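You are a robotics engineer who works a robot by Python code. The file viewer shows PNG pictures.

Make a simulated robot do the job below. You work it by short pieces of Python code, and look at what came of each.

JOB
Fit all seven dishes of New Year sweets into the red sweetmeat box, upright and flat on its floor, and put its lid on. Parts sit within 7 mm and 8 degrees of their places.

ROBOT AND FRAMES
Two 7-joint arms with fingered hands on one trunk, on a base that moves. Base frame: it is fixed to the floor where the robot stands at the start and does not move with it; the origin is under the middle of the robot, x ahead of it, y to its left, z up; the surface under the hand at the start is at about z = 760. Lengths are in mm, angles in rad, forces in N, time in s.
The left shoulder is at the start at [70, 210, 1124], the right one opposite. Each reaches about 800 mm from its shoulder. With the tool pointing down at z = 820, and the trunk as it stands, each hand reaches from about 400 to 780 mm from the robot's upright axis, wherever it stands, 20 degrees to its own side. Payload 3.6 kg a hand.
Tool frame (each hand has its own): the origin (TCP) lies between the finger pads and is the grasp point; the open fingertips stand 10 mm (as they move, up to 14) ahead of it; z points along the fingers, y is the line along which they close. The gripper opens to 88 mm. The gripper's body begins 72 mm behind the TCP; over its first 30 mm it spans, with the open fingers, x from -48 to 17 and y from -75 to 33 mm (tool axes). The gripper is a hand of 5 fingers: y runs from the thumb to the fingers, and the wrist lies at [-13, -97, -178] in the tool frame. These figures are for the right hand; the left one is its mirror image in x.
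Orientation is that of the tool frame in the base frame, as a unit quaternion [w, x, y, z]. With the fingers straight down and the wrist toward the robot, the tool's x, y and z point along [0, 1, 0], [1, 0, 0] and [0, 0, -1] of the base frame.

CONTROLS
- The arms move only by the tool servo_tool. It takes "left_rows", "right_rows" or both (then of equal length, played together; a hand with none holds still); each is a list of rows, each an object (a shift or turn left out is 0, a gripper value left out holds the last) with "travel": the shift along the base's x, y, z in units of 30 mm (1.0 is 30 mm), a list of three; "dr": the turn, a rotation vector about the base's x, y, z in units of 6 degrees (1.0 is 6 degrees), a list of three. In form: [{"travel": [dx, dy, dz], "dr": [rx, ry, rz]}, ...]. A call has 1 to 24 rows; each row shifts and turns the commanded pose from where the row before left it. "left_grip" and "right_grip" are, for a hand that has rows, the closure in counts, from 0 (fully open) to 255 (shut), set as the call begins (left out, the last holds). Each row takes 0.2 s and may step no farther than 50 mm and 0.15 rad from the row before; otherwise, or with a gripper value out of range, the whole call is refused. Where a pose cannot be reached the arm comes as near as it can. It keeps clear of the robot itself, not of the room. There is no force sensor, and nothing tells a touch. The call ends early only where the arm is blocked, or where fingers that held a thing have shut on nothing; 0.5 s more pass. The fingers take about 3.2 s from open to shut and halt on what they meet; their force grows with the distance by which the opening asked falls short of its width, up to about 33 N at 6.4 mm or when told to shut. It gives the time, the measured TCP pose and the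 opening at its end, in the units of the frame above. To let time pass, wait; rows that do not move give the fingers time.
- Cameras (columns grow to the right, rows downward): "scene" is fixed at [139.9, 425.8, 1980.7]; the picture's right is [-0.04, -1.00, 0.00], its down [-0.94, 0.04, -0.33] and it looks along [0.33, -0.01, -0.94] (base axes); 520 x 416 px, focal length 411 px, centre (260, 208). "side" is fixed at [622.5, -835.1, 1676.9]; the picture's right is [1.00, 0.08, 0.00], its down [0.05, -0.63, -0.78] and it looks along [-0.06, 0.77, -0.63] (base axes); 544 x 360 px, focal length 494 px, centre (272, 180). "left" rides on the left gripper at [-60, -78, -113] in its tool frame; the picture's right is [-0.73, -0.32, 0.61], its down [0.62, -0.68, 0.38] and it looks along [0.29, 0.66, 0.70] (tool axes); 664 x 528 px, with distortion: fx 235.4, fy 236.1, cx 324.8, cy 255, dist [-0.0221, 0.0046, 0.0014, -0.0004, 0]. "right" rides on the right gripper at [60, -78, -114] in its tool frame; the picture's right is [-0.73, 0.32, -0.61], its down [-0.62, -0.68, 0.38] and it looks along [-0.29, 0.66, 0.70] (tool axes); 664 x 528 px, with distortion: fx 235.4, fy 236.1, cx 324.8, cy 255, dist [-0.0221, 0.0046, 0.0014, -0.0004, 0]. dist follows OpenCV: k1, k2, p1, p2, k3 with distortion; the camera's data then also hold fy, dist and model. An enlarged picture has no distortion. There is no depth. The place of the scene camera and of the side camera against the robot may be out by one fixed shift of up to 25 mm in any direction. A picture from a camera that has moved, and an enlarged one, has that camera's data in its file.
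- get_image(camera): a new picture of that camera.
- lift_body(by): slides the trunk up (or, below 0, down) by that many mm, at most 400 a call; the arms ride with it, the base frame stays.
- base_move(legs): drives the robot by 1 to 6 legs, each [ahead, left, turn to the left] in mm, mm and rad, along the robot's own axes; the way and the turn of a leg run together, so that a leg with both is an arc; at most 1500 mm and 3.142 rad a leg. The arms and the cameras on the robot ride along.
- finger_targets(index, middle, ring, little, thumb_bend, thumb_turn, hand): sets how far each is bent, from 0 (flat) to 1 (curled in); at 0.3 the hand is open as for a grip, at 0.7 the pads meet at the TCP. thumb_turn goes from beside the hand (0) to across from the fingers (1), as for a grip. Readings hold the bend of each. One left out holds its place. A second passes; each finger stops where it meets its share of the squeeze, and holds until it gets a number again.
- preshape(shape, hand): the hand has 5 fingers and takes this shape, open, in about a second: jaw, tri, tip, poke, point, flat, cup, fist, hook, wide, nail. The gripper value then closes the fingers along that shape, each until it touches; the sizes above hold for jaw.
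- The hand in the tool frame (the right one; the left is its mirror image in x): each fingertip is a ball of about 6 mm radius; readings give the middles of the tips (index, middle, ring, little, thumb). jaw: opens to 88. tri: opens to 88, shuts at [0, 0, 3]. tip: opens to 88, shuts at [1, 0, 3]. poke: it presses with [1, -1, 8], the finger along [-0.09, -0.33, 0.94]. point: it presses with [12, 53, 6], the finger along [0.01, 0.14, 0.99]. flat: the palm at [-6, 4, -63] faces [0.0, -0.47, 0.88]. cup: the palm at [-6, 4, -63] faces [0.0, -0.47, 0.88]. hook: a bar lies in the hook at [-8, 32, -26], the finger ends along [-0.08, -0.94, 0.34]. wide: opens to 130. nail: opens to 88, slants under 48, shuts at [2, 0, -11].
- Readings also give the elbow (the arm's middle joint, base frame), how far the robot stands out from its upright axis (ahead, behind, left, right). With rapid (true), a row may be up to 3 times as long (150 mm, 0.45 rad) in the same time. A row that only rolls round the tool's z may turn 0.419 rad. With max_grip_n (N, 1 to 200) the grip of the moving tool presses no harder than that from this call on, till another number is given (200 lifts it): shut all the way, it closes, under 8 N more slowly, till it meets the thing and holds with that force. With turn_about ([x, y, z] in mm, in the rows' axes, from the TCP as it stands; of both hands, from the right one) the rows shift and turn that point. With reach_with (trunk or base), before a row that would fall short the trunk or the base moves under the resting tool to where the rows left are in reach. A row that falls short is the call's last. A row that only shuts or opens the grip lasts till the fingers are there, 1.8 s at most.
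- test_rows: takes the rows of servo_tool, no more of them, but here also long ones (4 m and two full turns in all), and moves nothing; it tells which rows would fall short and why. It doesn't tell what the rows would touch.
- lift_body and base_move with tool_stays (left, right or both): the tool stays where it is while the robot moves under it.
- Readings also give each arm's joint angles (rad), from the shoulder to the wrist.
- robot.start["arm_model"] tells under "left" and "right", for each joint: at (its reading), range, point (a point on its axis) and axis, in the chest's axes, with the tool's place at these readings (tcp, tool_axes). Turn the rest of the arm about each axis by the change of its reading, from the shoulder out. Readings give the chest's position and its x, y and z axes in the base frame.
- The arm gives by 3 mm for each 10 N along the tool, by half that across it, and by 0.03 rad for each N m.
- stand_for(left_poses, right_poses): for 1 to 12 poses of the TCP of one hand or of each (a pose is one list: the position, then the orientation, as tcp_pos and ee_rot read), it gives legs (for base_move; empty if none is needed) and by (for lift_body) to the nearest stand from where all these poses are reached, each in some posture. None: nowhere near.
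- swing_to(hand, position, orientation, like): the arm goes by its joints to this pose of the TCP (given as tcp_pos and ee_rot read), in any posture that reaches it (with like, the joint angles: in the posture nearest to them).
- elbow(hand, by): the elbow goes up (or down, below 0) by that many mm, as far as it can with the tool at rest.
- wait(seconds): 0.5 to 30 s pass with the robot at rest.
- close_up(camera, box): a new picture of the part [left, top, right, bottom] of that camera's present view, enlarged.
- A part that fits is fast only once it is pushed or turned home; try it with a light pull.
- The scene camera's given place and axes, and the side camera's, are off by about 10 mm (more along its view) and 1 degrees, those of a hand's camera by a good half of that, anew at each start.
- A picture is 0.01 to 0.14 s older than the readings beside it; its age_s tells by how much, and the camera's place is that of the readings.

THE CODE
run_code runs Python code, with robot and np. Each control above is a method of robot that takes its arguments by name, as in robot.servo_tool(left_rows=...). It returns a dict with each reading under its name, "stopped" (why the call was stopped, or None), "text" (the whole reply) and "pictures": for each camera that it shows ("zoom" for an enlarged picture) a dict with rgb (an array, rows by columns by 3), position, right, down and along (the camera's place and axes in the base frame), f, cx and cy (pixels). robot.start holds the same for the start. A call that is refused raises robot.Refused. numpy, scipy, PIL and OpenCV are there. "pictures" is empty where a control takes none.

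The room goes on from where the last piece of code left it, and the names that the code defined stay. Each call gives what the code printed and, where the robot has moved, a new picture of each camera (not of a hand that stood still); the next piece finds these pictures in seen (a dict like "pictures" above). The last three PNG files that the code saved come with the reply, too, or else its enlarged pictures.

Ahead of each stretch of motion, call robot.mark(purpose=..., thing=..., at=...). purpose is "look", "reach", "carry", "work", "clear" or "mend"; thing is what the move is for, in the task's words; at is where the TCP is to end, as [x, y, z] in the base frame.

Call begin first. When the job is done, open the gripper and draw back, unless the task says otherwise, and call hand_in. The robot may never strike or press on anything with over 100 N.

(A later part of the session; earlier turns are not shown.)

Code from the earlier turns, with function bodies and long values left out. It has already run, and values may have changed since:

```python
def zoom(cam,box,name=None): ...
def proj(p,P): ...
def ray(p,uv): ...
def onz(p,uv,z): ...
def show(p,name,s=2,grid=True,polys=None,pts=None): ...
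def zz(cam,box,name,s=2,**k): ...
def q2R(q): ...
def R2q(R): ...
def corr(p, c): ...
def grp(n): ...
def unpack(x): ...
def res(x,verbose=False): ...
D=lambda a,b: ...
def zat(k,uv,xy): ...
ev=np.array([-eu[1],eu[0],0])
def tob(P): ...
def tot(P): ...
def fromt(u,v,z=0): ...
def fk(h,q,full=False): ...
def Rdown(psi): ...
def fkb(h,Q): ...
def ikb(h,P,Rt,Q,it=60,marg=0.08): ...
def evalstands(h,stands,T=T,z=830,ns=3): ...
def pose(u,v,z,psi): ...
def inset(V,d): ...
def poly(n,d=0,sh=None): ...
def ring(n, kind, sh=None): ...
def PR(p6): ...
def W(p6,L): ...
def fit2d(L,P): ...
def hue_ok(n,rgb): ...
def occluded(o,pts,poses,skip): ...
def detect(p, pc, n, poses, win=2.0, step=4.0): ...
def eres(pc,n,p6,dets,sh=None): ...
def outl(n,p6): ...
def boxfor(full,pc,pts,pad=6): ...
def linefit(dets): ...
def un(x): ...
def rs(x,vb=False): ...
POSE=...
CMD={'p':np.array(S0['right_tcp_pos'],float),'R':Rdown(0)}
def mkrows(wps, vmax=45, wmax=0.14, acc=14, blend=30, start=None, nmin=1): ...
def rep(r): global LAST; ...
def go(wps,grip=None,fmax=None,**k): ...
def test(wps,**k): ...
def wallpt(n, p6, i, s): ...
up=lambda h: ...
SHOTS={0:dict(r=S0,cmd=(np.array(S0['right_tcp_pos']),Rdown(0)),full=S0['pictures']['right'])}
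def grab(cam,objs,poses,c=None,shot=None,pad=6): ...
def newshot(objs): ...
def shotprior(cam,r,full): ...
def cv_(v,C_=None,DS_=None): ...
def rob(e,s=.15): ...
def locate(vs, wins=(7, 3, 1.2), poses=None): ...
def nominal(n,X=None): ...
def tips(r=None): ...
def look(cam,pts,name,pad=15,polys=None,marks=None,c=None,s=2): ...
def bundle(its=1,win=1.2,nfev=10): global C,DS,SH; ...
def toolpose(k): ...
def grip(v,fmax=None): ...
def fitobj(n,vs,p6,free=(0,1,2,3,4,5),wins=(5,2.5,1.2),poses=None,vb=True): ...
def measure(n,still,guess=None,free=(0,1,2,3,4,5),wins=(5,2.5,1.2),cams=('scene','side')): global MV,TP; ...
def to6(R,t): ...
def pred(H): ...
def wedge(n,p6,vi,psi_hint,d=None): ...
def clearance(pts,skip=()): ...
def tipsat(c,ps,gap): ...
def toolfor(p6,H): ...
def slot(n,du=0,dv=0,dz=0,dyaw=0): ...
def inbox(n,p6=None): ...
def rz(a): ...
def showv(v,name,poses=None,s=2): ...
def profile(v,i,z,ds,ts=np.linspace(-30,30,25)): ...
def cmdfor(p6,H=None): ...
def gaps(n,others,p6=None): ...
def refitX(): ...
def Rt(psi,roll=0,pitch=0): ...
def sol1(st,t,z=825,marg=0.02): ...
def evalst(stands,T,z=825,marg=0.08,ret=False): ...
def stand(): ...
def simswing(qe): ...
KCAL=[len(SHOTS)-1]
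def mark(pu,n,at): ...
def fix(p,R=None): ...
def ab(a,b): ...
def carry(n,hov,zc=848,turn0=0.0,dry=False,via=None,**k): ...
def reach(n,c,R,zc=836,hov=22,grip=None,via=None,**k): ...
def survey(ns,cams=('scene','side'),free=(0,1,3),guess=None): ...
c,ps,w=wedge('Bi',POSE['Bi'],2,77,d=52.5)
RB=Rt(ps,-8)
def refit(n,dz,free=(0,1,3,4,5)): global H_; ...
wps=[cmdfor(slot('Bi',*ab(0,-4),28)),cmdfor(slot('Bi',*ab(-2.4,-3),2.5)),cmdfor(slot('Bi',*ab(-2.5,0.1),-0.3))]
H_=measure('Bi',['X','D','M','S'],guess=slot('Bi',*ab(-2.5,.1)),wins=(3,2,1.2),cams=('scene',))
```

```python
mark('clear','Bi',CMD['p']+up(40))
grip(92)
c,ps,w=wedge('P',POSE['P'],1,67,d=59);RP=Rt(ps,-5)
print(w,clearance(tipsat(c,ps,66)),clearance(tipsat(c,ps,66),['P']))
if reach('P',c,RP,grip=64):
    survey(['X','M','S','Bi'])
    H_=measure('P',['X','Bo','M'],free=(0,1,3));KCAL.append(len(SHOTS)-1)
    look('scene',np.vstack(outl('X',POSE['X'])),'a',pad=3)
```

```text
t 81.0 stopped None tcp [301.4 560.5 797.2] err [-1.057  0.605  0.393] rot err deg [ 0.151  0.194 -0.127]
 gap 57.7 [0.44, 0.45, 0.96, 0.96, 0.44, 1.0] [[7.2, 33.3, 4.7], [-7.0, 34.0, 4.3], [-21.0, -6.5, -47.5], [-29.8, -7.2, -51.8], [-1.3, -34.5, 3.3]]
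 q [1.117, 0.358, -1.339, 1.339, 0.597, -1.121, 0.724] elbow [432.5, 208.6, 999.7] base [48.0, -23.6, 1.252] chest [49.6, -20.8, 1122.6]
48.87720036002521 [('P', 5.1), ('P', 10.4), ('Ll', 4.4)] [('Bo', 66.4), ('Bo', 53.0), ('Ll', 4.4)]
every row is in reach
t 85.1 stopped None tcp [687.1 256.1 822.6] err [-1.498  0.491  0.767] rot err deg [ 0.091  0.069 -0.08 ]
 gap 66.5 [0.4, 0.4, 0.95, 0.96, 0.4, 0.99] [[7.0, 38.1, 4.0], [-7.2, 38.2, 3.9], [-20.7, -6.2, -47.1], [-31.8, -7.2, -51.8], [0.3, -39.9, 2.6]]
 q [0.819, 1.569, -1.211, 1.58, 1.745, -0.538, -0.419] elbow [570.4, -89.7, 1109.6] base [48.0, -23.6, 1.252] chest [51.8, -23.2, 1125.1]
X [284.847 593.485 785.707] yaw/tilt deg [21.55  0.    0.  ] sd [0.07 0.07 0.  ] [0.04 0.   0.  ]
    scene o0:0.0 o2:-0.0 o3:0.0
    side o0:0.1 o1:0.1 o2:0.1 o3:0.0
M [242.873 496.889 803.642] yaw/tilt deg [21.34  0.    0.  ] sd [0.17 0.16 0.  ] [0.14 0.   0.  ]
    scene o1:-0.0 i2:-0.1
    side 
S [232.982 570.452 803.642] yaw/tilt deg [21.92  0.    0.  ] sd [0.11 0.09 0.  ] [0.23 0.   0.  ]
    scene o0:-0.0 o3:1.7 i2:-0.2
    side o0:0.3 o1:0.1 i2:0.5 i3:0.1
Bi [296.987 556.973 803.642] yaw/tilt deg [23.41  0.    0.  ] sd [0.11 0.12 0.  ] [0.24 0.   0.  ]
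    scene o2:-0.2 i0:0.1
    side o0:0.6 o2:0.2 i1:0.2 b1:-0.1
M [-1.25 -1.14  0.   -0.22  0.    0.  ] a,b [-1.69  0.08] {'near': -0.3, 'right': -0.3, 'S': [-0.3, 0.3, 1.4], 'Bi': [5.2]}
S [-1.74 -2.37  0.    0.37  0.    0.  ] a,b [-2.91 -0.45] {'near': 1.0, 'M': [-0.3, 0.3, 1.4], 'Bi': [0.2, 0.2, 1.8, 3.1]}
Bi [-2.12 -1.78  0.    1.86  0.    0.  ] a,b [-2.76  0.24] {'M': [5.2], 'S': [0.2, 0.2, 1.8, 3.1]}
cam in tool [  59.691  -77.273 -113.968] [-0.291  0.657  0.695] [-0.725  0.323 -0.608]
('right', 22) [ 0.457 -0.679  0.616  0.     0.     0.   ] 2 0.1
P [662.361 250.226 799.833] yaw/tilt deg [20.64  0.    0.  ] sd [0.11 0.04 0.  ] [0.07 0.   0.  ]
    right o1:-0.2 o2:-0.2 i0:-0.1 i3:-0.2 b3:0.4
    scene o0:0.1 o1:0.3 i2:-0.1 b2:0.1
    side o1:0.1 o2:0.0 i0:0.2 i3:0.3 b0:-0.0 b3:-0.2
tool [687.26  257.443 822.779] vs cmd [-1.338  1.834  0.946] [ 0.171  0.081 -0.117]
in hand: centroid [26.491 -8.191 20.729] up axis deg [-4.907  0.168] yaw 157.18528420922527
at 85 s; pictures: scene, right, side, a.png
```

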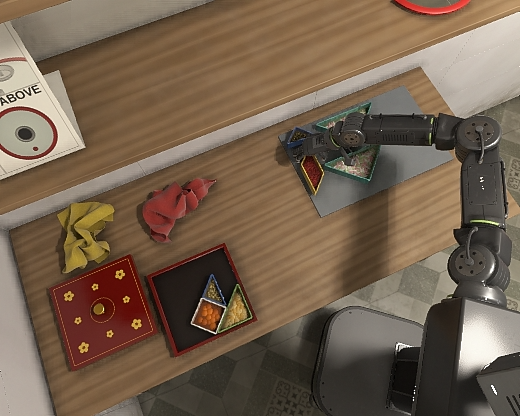

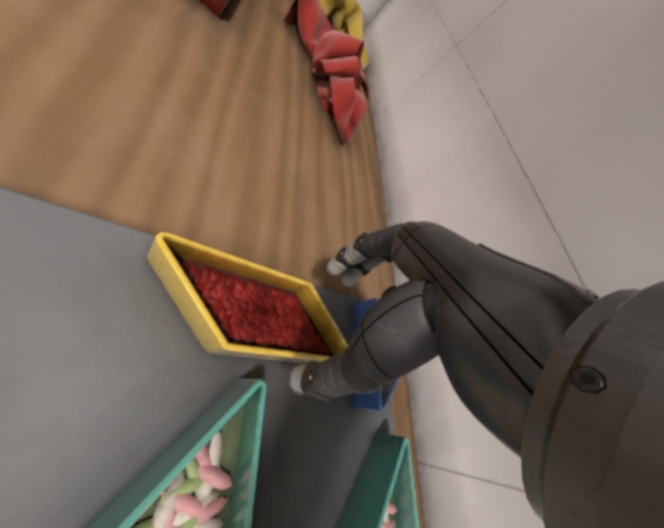

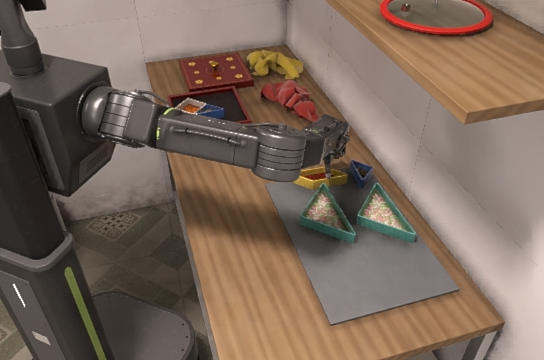

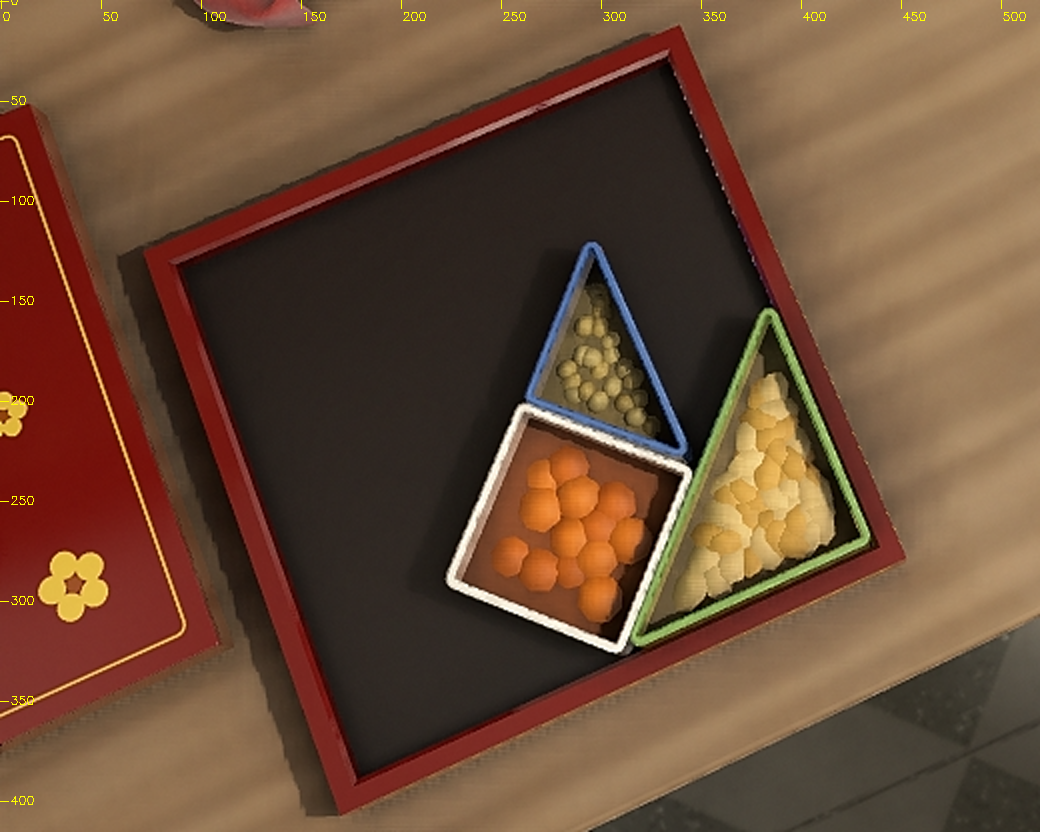

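```python
POSE['M'][3]=POSE['X'][3]
c,ps,w=wedge('P',POSE['P'],1,67,d=59.5);RP=Rt(ps,-5);c=c+0.5*RP[:,1]
go([fix(c+up(12),RP),fix(c-up(6.5))],grip=76,vmax=12,acc=7,blend=5)
grip(255,fmax=20)
H_=measure('P',['X','Ll','Lf'])
showv(MV[0],'a')
```

```text
t 86.3 stopped None tcp [687.9 255.7 791.9] err [-1.426  1.477 -0.487] rot err deg [0.116 0.039 0.365]
 gap 60.0 [0.42, 0.42, 0.95, 0.96, 0.44, 0.99] [[6.7, 37.7, 2.8], [-6.9, 36.8, 3.0], [-20.9, -6.3, -46.0], [-30.0, -6.4, -52.5], [0.0, -38.0, 1.5]]
 q [0.777, 1.529, -1.237, 1.527, 1.791, -0.476, -0.49] elbow [572.7, -81.7, 1096.7] base [48.0, -23.6, 1.252] chest [51.8, -23.2, 1125.1]
t 88.2 stopped None tcp [688.1 255.8 791.8] err [-1.226  1.577 -0.587] rot err deg [0.23  0.037 0.37 ]
 gap 39.7 [0.47, 0.53, 0.99, 1.0, 0.55, 1.0] [[7.2, 31.1, 3.8], [-7.5, 24.4, 2.9], [-21.1, -6.0, -52.4], [-30.0, -5.6, -56.4], [0.6, -26.7, 3.4]]
 q [0.777, 1.529, -1.237, 1.527, 1.791, -0.475, -0.49] elbow [572.7, -81.7, 1096.7] base [48.0, -23.6, 1.252] chest [51.9, -23.2, 1125.1]
cam in tool [  60.3    -79.289 -114.327] [-0.291  0.658  0.695] [-0.726  0.321 -0.608]
('right', 23) [ 1.607 -0.638  2.656 -0.003  0.001 -0.001] 5 1.8
P [660.85  251.433 799.924] yaw/tilt deg [19.88 -0.3   0.09] sd [0.19 0.1  0.12] [0.13 0.21 0.14]
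    right o1:-0.5 o2:-1.2 i0:-0.4 i3:-0.2 b3:-0.0
    scene o0:-0.3 i2:-0.0 b2:0.2
    side o1:0.2 i0:0.1 i3:0.1 b0:0.0 b3:-0.1
tool [689.518 256.468 791.722] vs cmd [ 0.193  2.245 -0.665] [ 0.261 -0.037  0.15 ]
in hand: centroid [ 27.672  -5.818 -10.721] up axis deg [-5.187  0.396] yaw 158.44630136234366
at 88 s; pictures: scene, right, side, a.png
```

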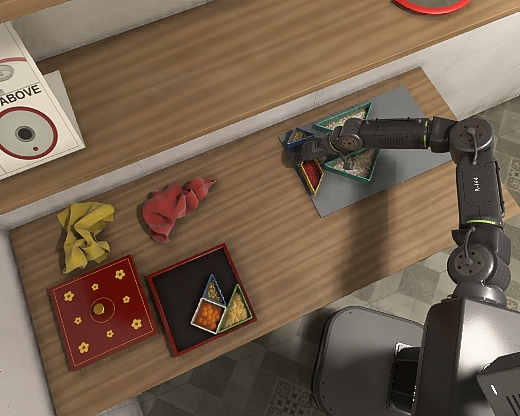

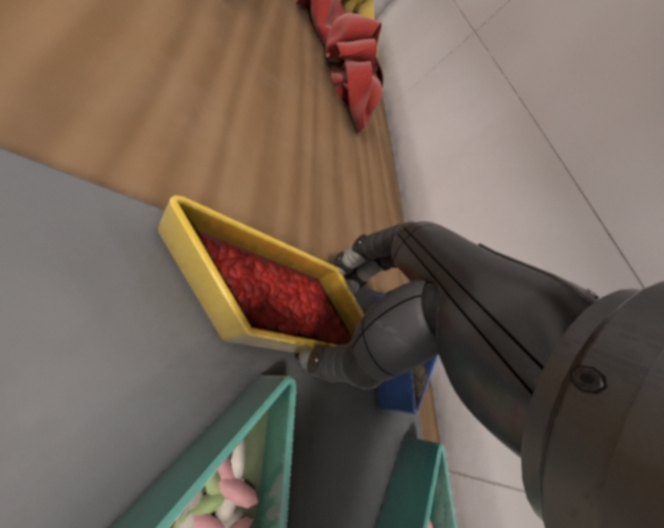

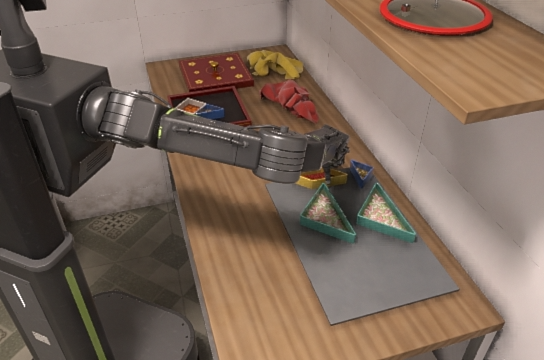

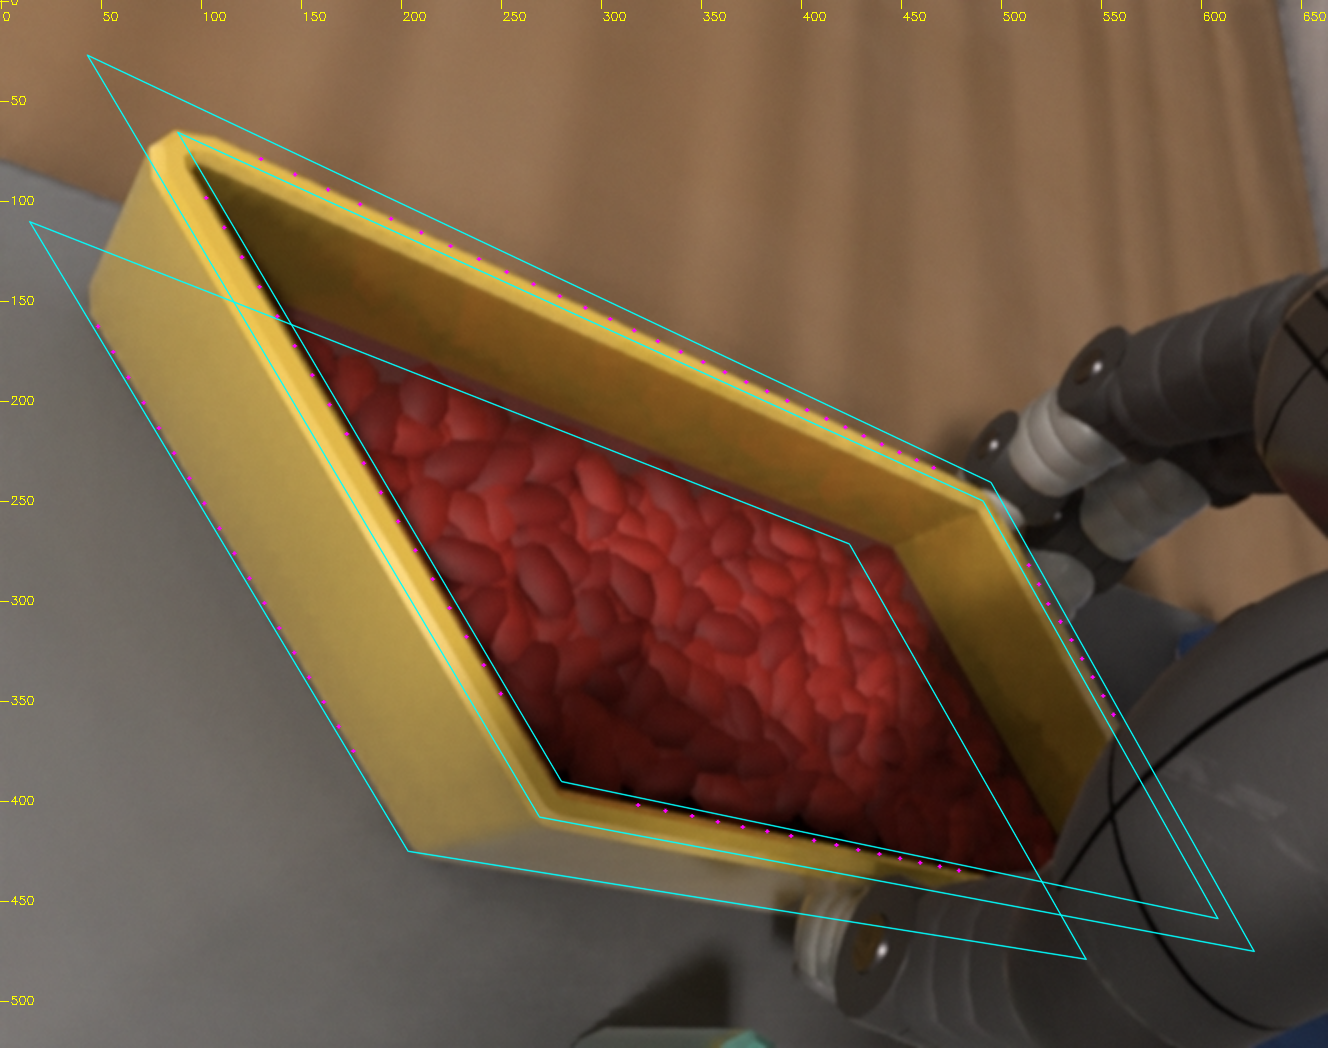

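```python
mark('carry','P',toolfor(slot('P',-3.2,-1.2),H_)[0])
go([(CMD['p']+up(25),None)],vmax=15,acc=6)
H_=measure('P',['X','Ll','Lf'],guess=pred(H_),wins=(8,4,2,1.2))
showv(MV[0],'a')
```

```text
t 89.5 stopped None tcp [687.8 255.5 817.5] err [-1.526  1.277  0.113] rot err deg [ 0.114 -0.076  0.365]
 gap 39.0 [0.47, 0.53, 1.0, 1.0, 0.55, 1.0] [[7.2, 31.1, 3.8], [-7.5, 24.4, 2.9], [-21.4, -4.7, -55.3], [-30.7, -4.4, -58.0], [0.5, -27.2, 2.1]]
 q [0.801, 1.564, -1.206, 1.567, 1.765, -0.529, -0.449] elbow [572.6, -91.8, 1111.6] base [48.0, -23.6, 1.252] chest [52.0, -23.2, 1125.1]
cam in tool [  58.895  -77.378 -113.484] [-0.291  0.657  0.696] [-0.726  0.321 -0.608]
('right', 24) [ 0.367 -0.834  1.108 -0.001 -0.     0.001] 5 1.4
P [660.232 251.67  822.672] yaw/tilt deg [20.2  -1.02 -3.78] sd [0.18 0.08 0.1 ] [0.12 0.21 0.13]
    right o1:-0.2 o2:-0.6 i0:-0.1 i3:-0.1 b3:-0.1
    scene o0:0.1 i2:0.0 b2:0.3
    side o1:0.1 i0:0.1 i3:0.1 b0:-0.1 b3:-0.1
tool [688.856 256.932 816.833] vs cmd [-0.469  2.709 -0.554] [0.195 0.012 0.177]
in hand: centroid [27.842 -6.04  -8.334] up axis deg [-1.264  0.944] yaw 158.19993201429227
at 89 s; pictures: scene, right, side, a.png
```

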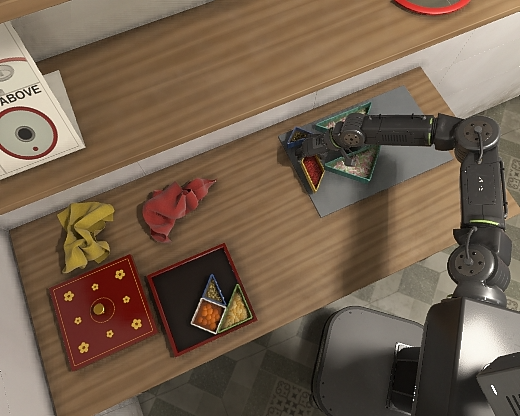

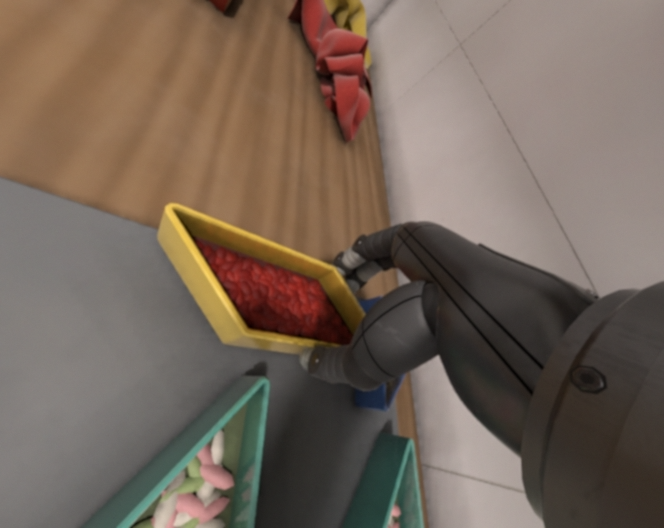

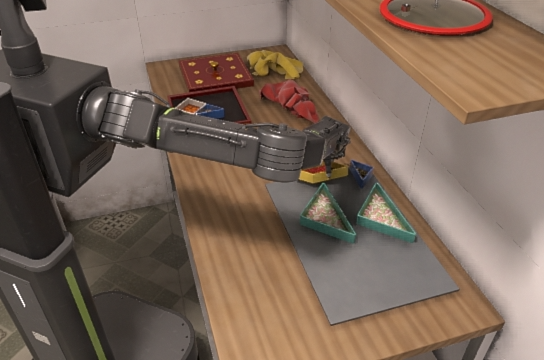

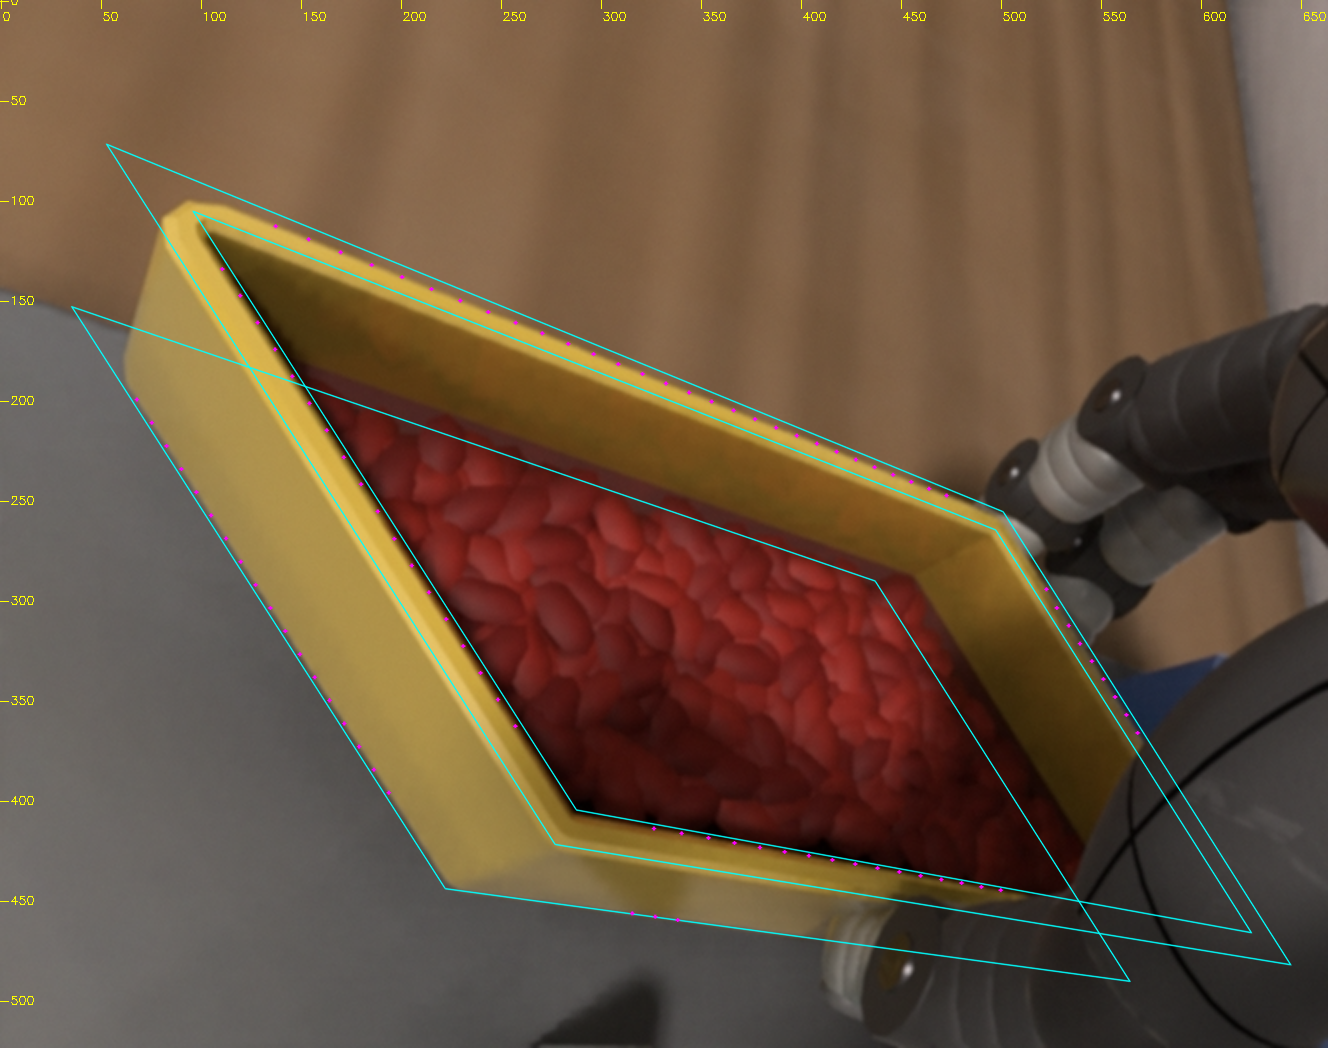

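```python
ph,Rh=toolfor(slot('P',0,-8,39),H_)
go([(np.r_[CMD['p'][:2]+15*ev[:2],842],Rh),(np.r_[ph[:2],842],Rh),(ph,None)],vmax=42,acc=10,blend=15)
H_=measure('P',['X','D','M','S'],guess=pred(H_),wins=(6,3,1.2));print(inbox('P'),gaps('P',['M','S','Bi']));KCAL.append(len(SHOTS)-1)
def refine(ns,cams=('right','scene')):
    k=len(SHOTS)-1
    for n in ns:
        vs=sum([grab(c,[n],POSE,shot=k,pad=10)[0] for c in cams],[]);POSE[n]=fitobj(n,vs,POSE[n],(0,1,3),wins=(2.5,1.2));print('   inbox',inbox(n))
refine(['Bi','S','M'])
showv(MV[0],'a');showv(MV[1],'b')
```

```text
t 93.6 stopped None tcp [369.4 527.1 835.2] err [-2.277  1.587  0.176] rot err deg [0.204 0.234 0.026]
 gap 38.9 [0.47, 0.53, 1.0, 1.0, 0.55, 1.0] [[7.2, 31.1, 3.8], [-7.5, 24.4, 2.9], [-21.4, -4.7, -55.3], [-30.7, -4.4, -58.0], [-0.9, -27.3, 2.1]]
 q [1.134, 0.644, -1.274, 1.532, 0.838, -1.025, 0.628] elbow [500.5, 157.0, 1018.1] base [48.0, -23.6, 1.252] chest [49.8, -20.0, 1121.7]
cam in tool [  59.461  -77.392 -113.859] [-0.291  0.654  0.698] [-0.725  0.325 -0.607]
('right', 25) [ 1.242 -0.712  1.05   0.002 -0.    -0.   ] 14 10.3
P [342.706 522.378 842.41 ] yaw/tilt deg [21.96  0.34 -0.22] sd [0.2  0.11 0.18] [0.24 0.29 0.36]
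    right o1:-0.1 o2:-0.1 i0:0.2 i3:0.1 b0:-1.7 b3:0.1
    scene o0:0.2 i3:-0.1 b3:-0.1
    side o2:0.0
tool [370.315 528.64  835.255] vs cmd [-1.362  3.126  0.231] [0.104 0.242 0.079]
in hand: centroid [27.457 -6.21  -7.76 ] up axis deg [-0.798  0.711] yaw 157.8694937637856
[ 0.21 -4.95 38.77  0.4   0.23 -0.33] {'far': 6.3, 'right': -4.1, 'M': [-0.8, -0.4], 'S': [10.2, 10.2], 'Bi': [3.6, 3.7, 5.9]}
Bi [296.984 556.898 803.642] yaw/tilt deg [23.4  0.   0. ] sd [0.1 0.1 0. ] [0.26 0.   0.  ]
    right o0:0.2 o2:0.1
    scene o2:-0.2 i0:0.1
   inbox [-2.15 -1.85  0.    1.85  0.    0.  ]
S [233.139 570.378 803.642] yaw/tilt deg [22.01  0.    0.  ] sd [0.09 0.07 0.  ] [0.19 0.   0.  ]
    right o0:0.0 o1:0.1 i2:0.1 i3:0.0
    scene o0:-0.0 o3:1.6 i2:-0.2
   inbox [-1.62 -2.49  0.    0.46  0.    0.  ]
M [242.727 496.767 803.642] yaw/tilt deg [21.33  0.    0.  ] sd [0.12 0.09 0.  ] [0.12 0.   0.  ]
    right o1:-0.4 o2:0.2 i0:0.0
    scene o1:1.0 i2:0.3
   inbox [-1.43 -1.2   0.   -0.22  0.    0.  ]
at 94 s; pictures: scene, right, side, a.png, b.png
```

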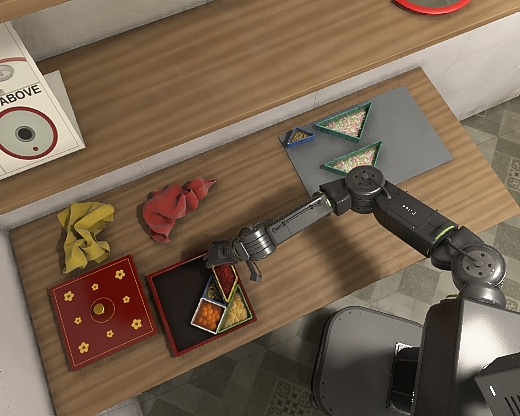

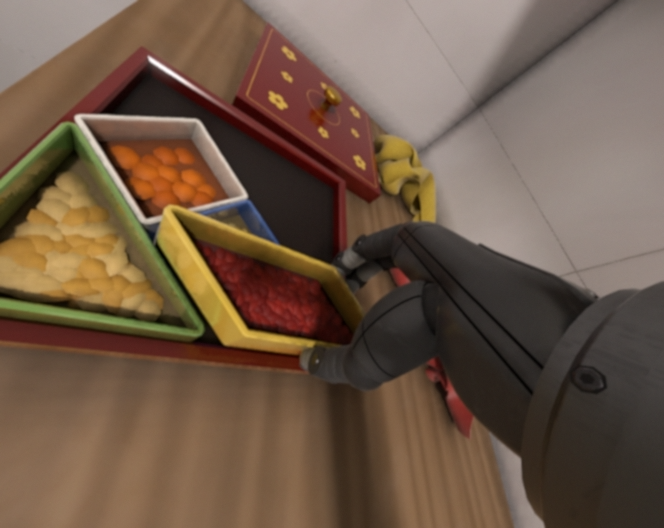

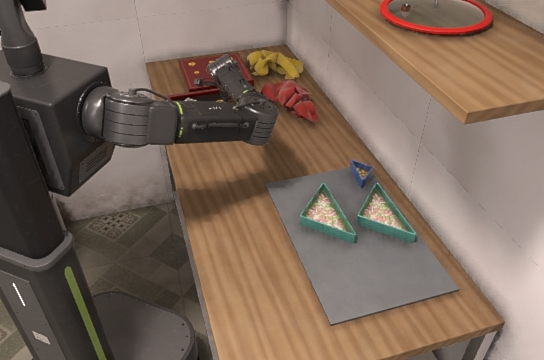

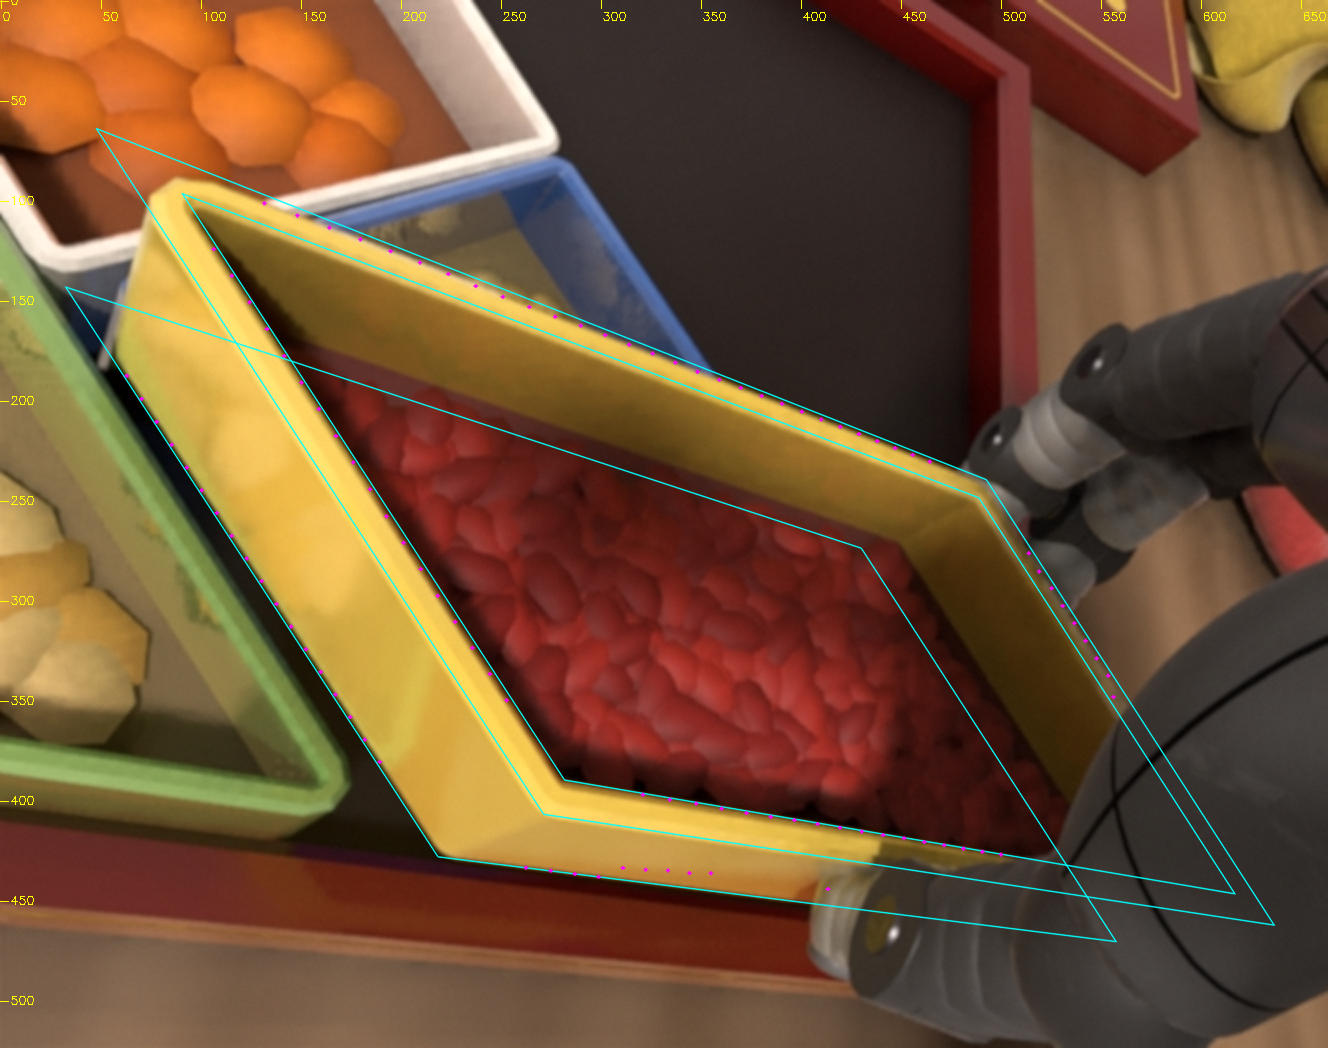

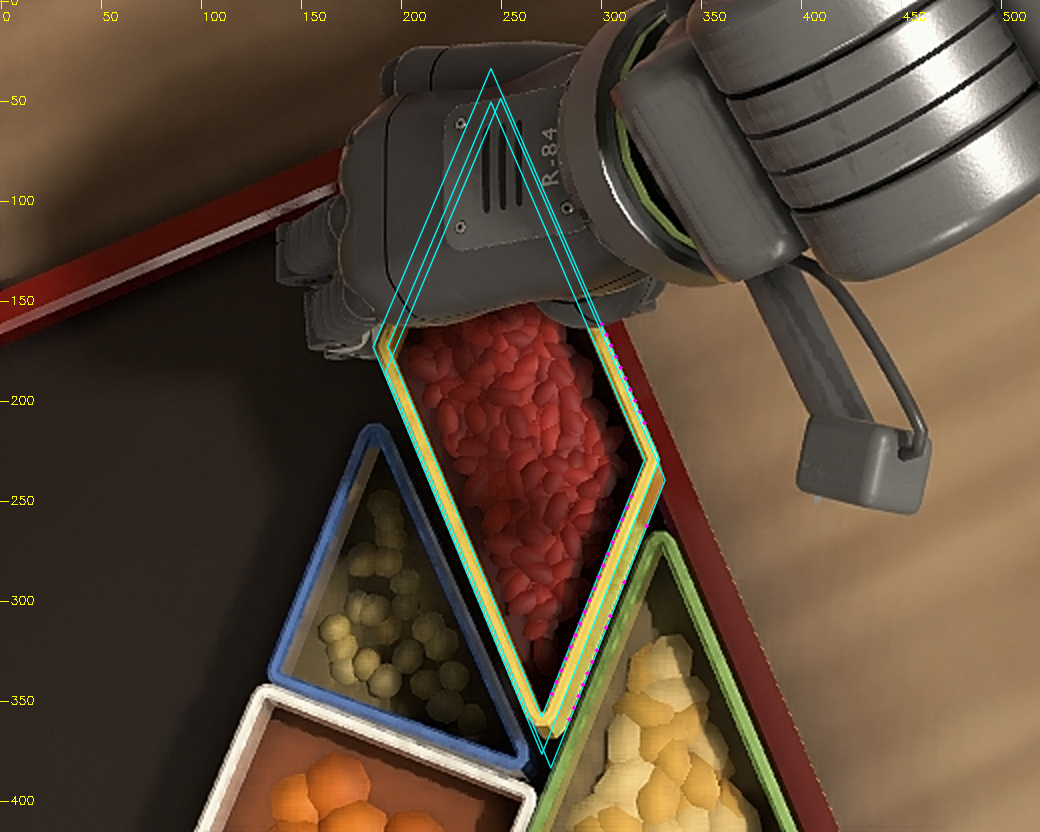

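```python
wps=[cmdfor(slot('P',4,-4.8,35.5)),cmdfor(slot('P',4,-4.8,24)),cmdfor(slot('P',0,-0.9,15.5))]
go(wps,vmax=5,acc=3,blend=2)
H_=measure('P',['X','D','M'],guess=slot('P',0,-.9,15.5),wins=(4,2,1.2));print(inbox('P'))
refine(['Bi','S']);print(gaps('P',['M','S','Bi']))
showv(MV[0],'a');showv(MV[1],'b')
```

```text
t 95.4 stopped None tcp [368.3 529.4 811.7] err [-1.71   0.433  0.089] rot err deg [-0.258  0.014  0.078]
 gap 38.9 [0.47, 0.53, 1.0, 1.0, 0.57, 1.0] [[7.2, 31.1, 3.8], [-7.5, 24.4, 2.9], [-21.4, -4.7, -55.3], [-30.7, -4.4, -58.0], [-0.9, -27.3, 2.1]]
 q [1.103, 0.614, -1.285, 1.477, 0.812, -0.991, 0.627] elbow [491.3, 162.5, 1009.9] base [48.0, -23.6, 1.252] chest [49.7, -20.0, 1121.7]
cam in tool [  59.495  -76.429 -114.155] [-0.292  0.658  0.694] [-0.724  0.321 -0.61 ]
('right', 26) [ 1.324 -0.325  1.261 -0.001 -0.001  0.001] 10 5.7
P [342.498 526.074 819.303] yaw/tilt deg [21.69 -0.48 -0.12] sd [0.16 0.11 0.18] [0.16 0.23 0.25]
    right o1:-0.1 o2:0.1 i0:0.2 i3:0.1 b0:0.1
    scene o2:-0.0 i3:-0.2 b3:-0.2
    side 
tool [369.784 532.055 812.11 ] vs cmd [-0.226  3.088  0.498] [-0.149  0.005 -0.006]
in hand: centroid [27.08  -6.235 -7.736] up axis deg [-0.908  0.941] yaw 157.64758150746502
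[ 1.37 -1.44 15.66  0.14 -0.5   0.06]
Bi [297.022 556.799 803.642] yaw/tilt deg [23.31  0.    0.  ] sd [0.11 0.1  0.  ] [0.25 0.   0.  ]
    right o0:0.1 o2:0.1
    scene o2:-0.1 i0:0.0
   inbox [-2.15 -1.95  0.    1.76  0.    0.  ]
S [233.282 570.315 803.642] yaw/tilt deg [21.97  0.    0.  ] sd [0.1  0.07 0.  ] [0.19 0.   0.  ]
    right o0:0.1 o1:0.2 i2:0.1 i3:0.0
    scene o0:-0.0 o3:1.4 i2:-0.1
   inbox [-1.51 -2.61  0.    0.41  0.    0.  ]
{'far': 5.2, 'right': -0.4, 'M': [3.0, 3.4], 'S': [8.0, 8.2], 'Bi': [-0.3, 0.3, 2.2]}
at 95 s; pictures: scene, right, side, a.png, b.png
```

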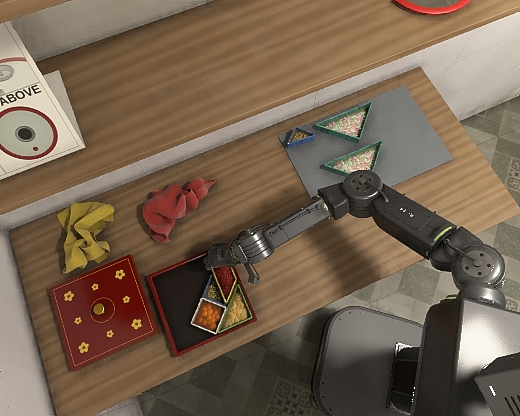

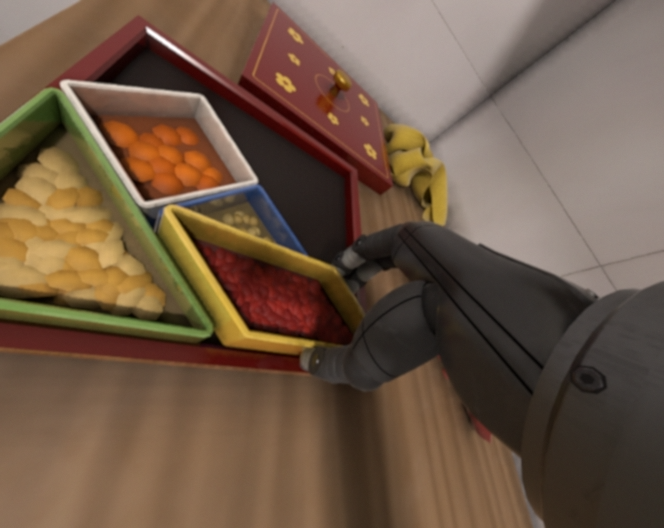

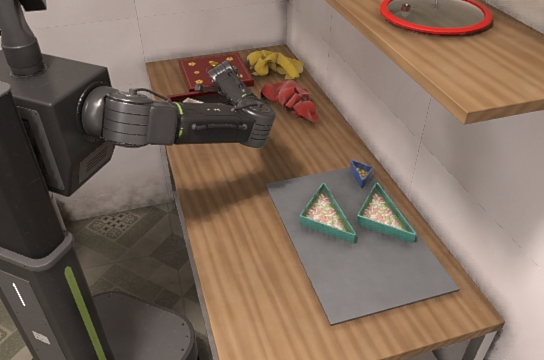

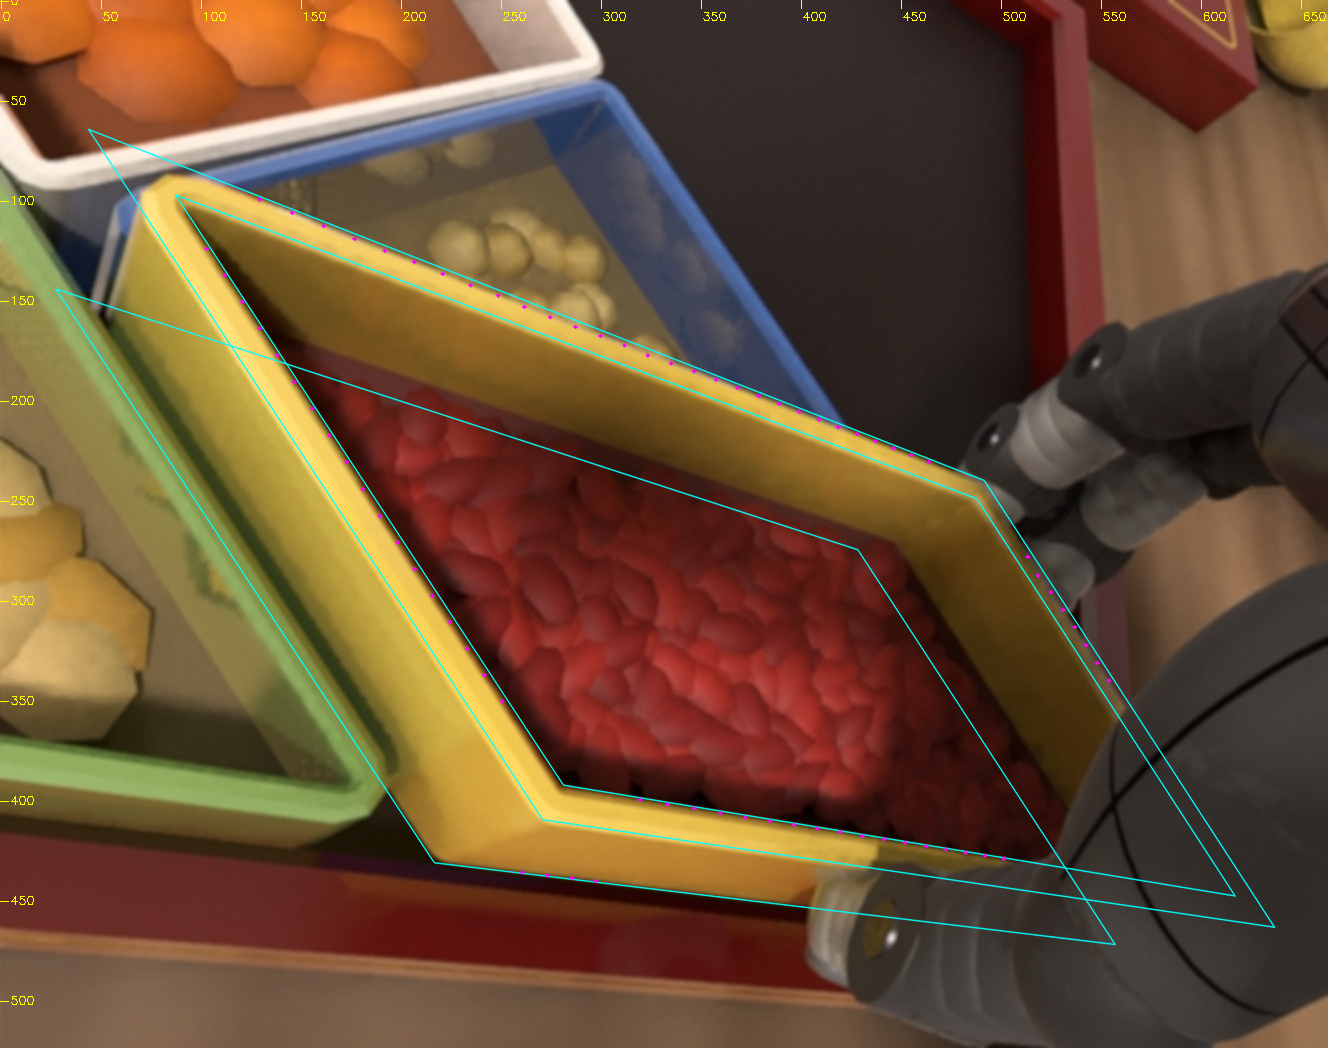

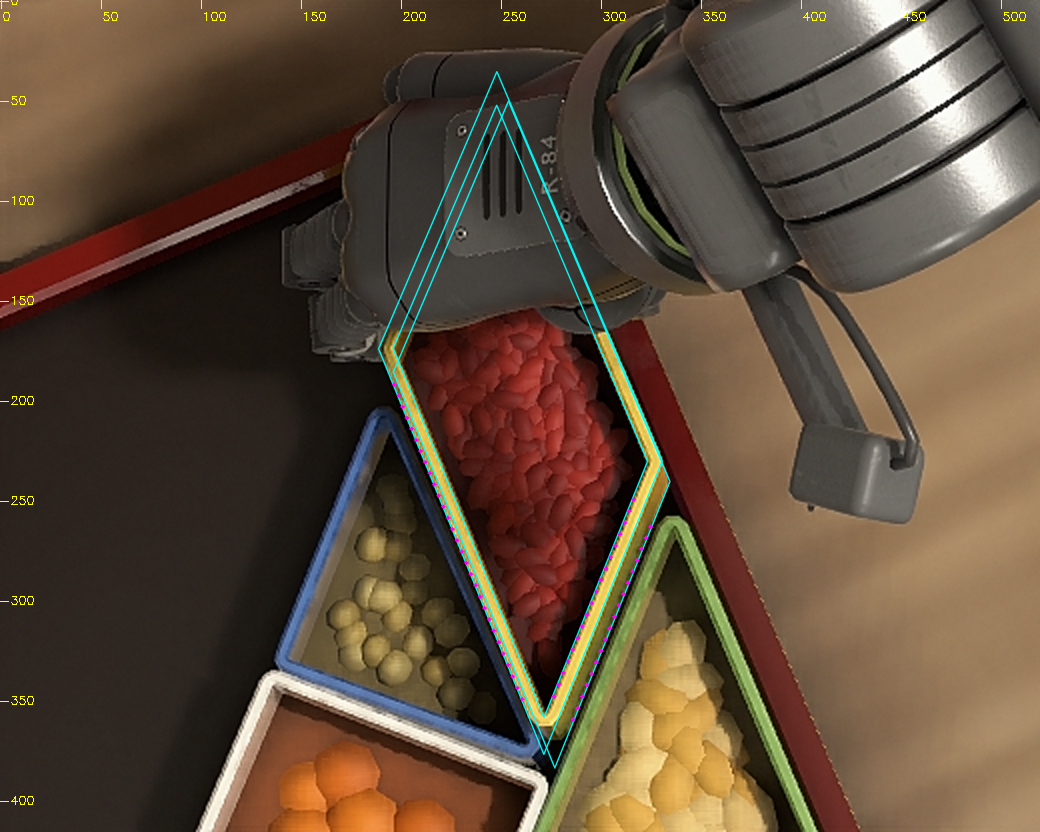

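```python
wps=[cmdfor(slot('P',0,-0.4,14.5)),cmdfor(slot('P',-0.3,-0.6,2)),cmdfor(slot('P',-3.8,-1.0,0))]
go(wps,vmax=3.5,acc=2.5,blend=1.5)
H_=measure('P',['X','D','M'],guess=slot('P',-3,-.9,0),wins=(4,2,1.2),cams=('scene',));print(inbox('P'))
refine(['Bi','S']);print(gaps('P',['M','S','Bi']))
showv(MV[0],'a');showv(MV[1],'b')
```

```text
t 97.2 stopped None tcp [364.2 529.7 795.8] err [-0.837  2.234 -0.141] rot err deg [-0.055 -0.227 -0.006]
 gap 38.5 [0.48, 0.53, 1.0, 1.0, 0.55, 1.0] [[6.4, 29.8, 3.9], [-5.8, 25.1, 3.2], [-20.6, -3.6, -55.3], [-30.7, -4.4, -58.0], [0.3, -28.0, 3.2]]
 q [1.072, 0.607, -1.288, 1.473, 0.768, -0.96, 0.651] elbow [490.5, 160.1, 1002.7] base [48.0, -23.5, 1.252] chest [49.8, -19.8, 1121.7]
cam in tool [  59.335  -78.422 -114.243] [-0.287  0.659  0.695] [-0.726  0.324 -0.606]
('right', 27) [ 2.536 -0.539  1.152 -0.001 -0.001  0.001] 10 5.8
P [336.908 524.819 804.335] yaw/tilt deg [21.43 -0.65 -0.15] sd [0.17 0.18 0.37] [0.21 0.64 0.35]
    right o1:0.1 o2:-0.1 i0:-0.1 i3:0.2
    scene o2:0.8 i3:-0.1
tool [365.782 530.954 796.906] vs cmd [0.746 3.488 0.964] [0.049 0.034 0.067]
in hand: centroid [28.675 -6.35  -7.997] up axis deg [-0.721  1.787] yaw 157.84635446234392
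[-4.29 -0.55  0.69 -0.12 -0.66  0.1 ]
Bi [296.937 557.411 803.642] yaw/tilt deg [22.22  0.    0.  ] sd [0.11 0.1  0.  ] [0.22 0.   0.  ]
    right o0:-0.2 o2:0.1 i1:0.1
    scene o2:-0.2 i0:-0.1
   inbox [-2.01 -1.35  0.    0.66  0.    0.  ]
S [233.3   570.336 803.642] yaw/tilt deg [22.  0.  0.] sd [0.08 0.07 0.  ] [0.18 0.   0.  ]
    right o0:0.2 o1:0.2 i2:0.1 i3:-0.0
    scene o0:-0.1 o3:0.1 i2:-0.2
   inbox [-1.49 -2.59  0.    0.45  0.    0.  ]
{'right': 0.3, 'M': [-0.0, 0.1, 1.9], 'S': [3.2, 3.2], 'Bi': [-0.1, 0.3, 1.1]}
at 97 s; pictures: scene, right, side, a.png, b.png
```

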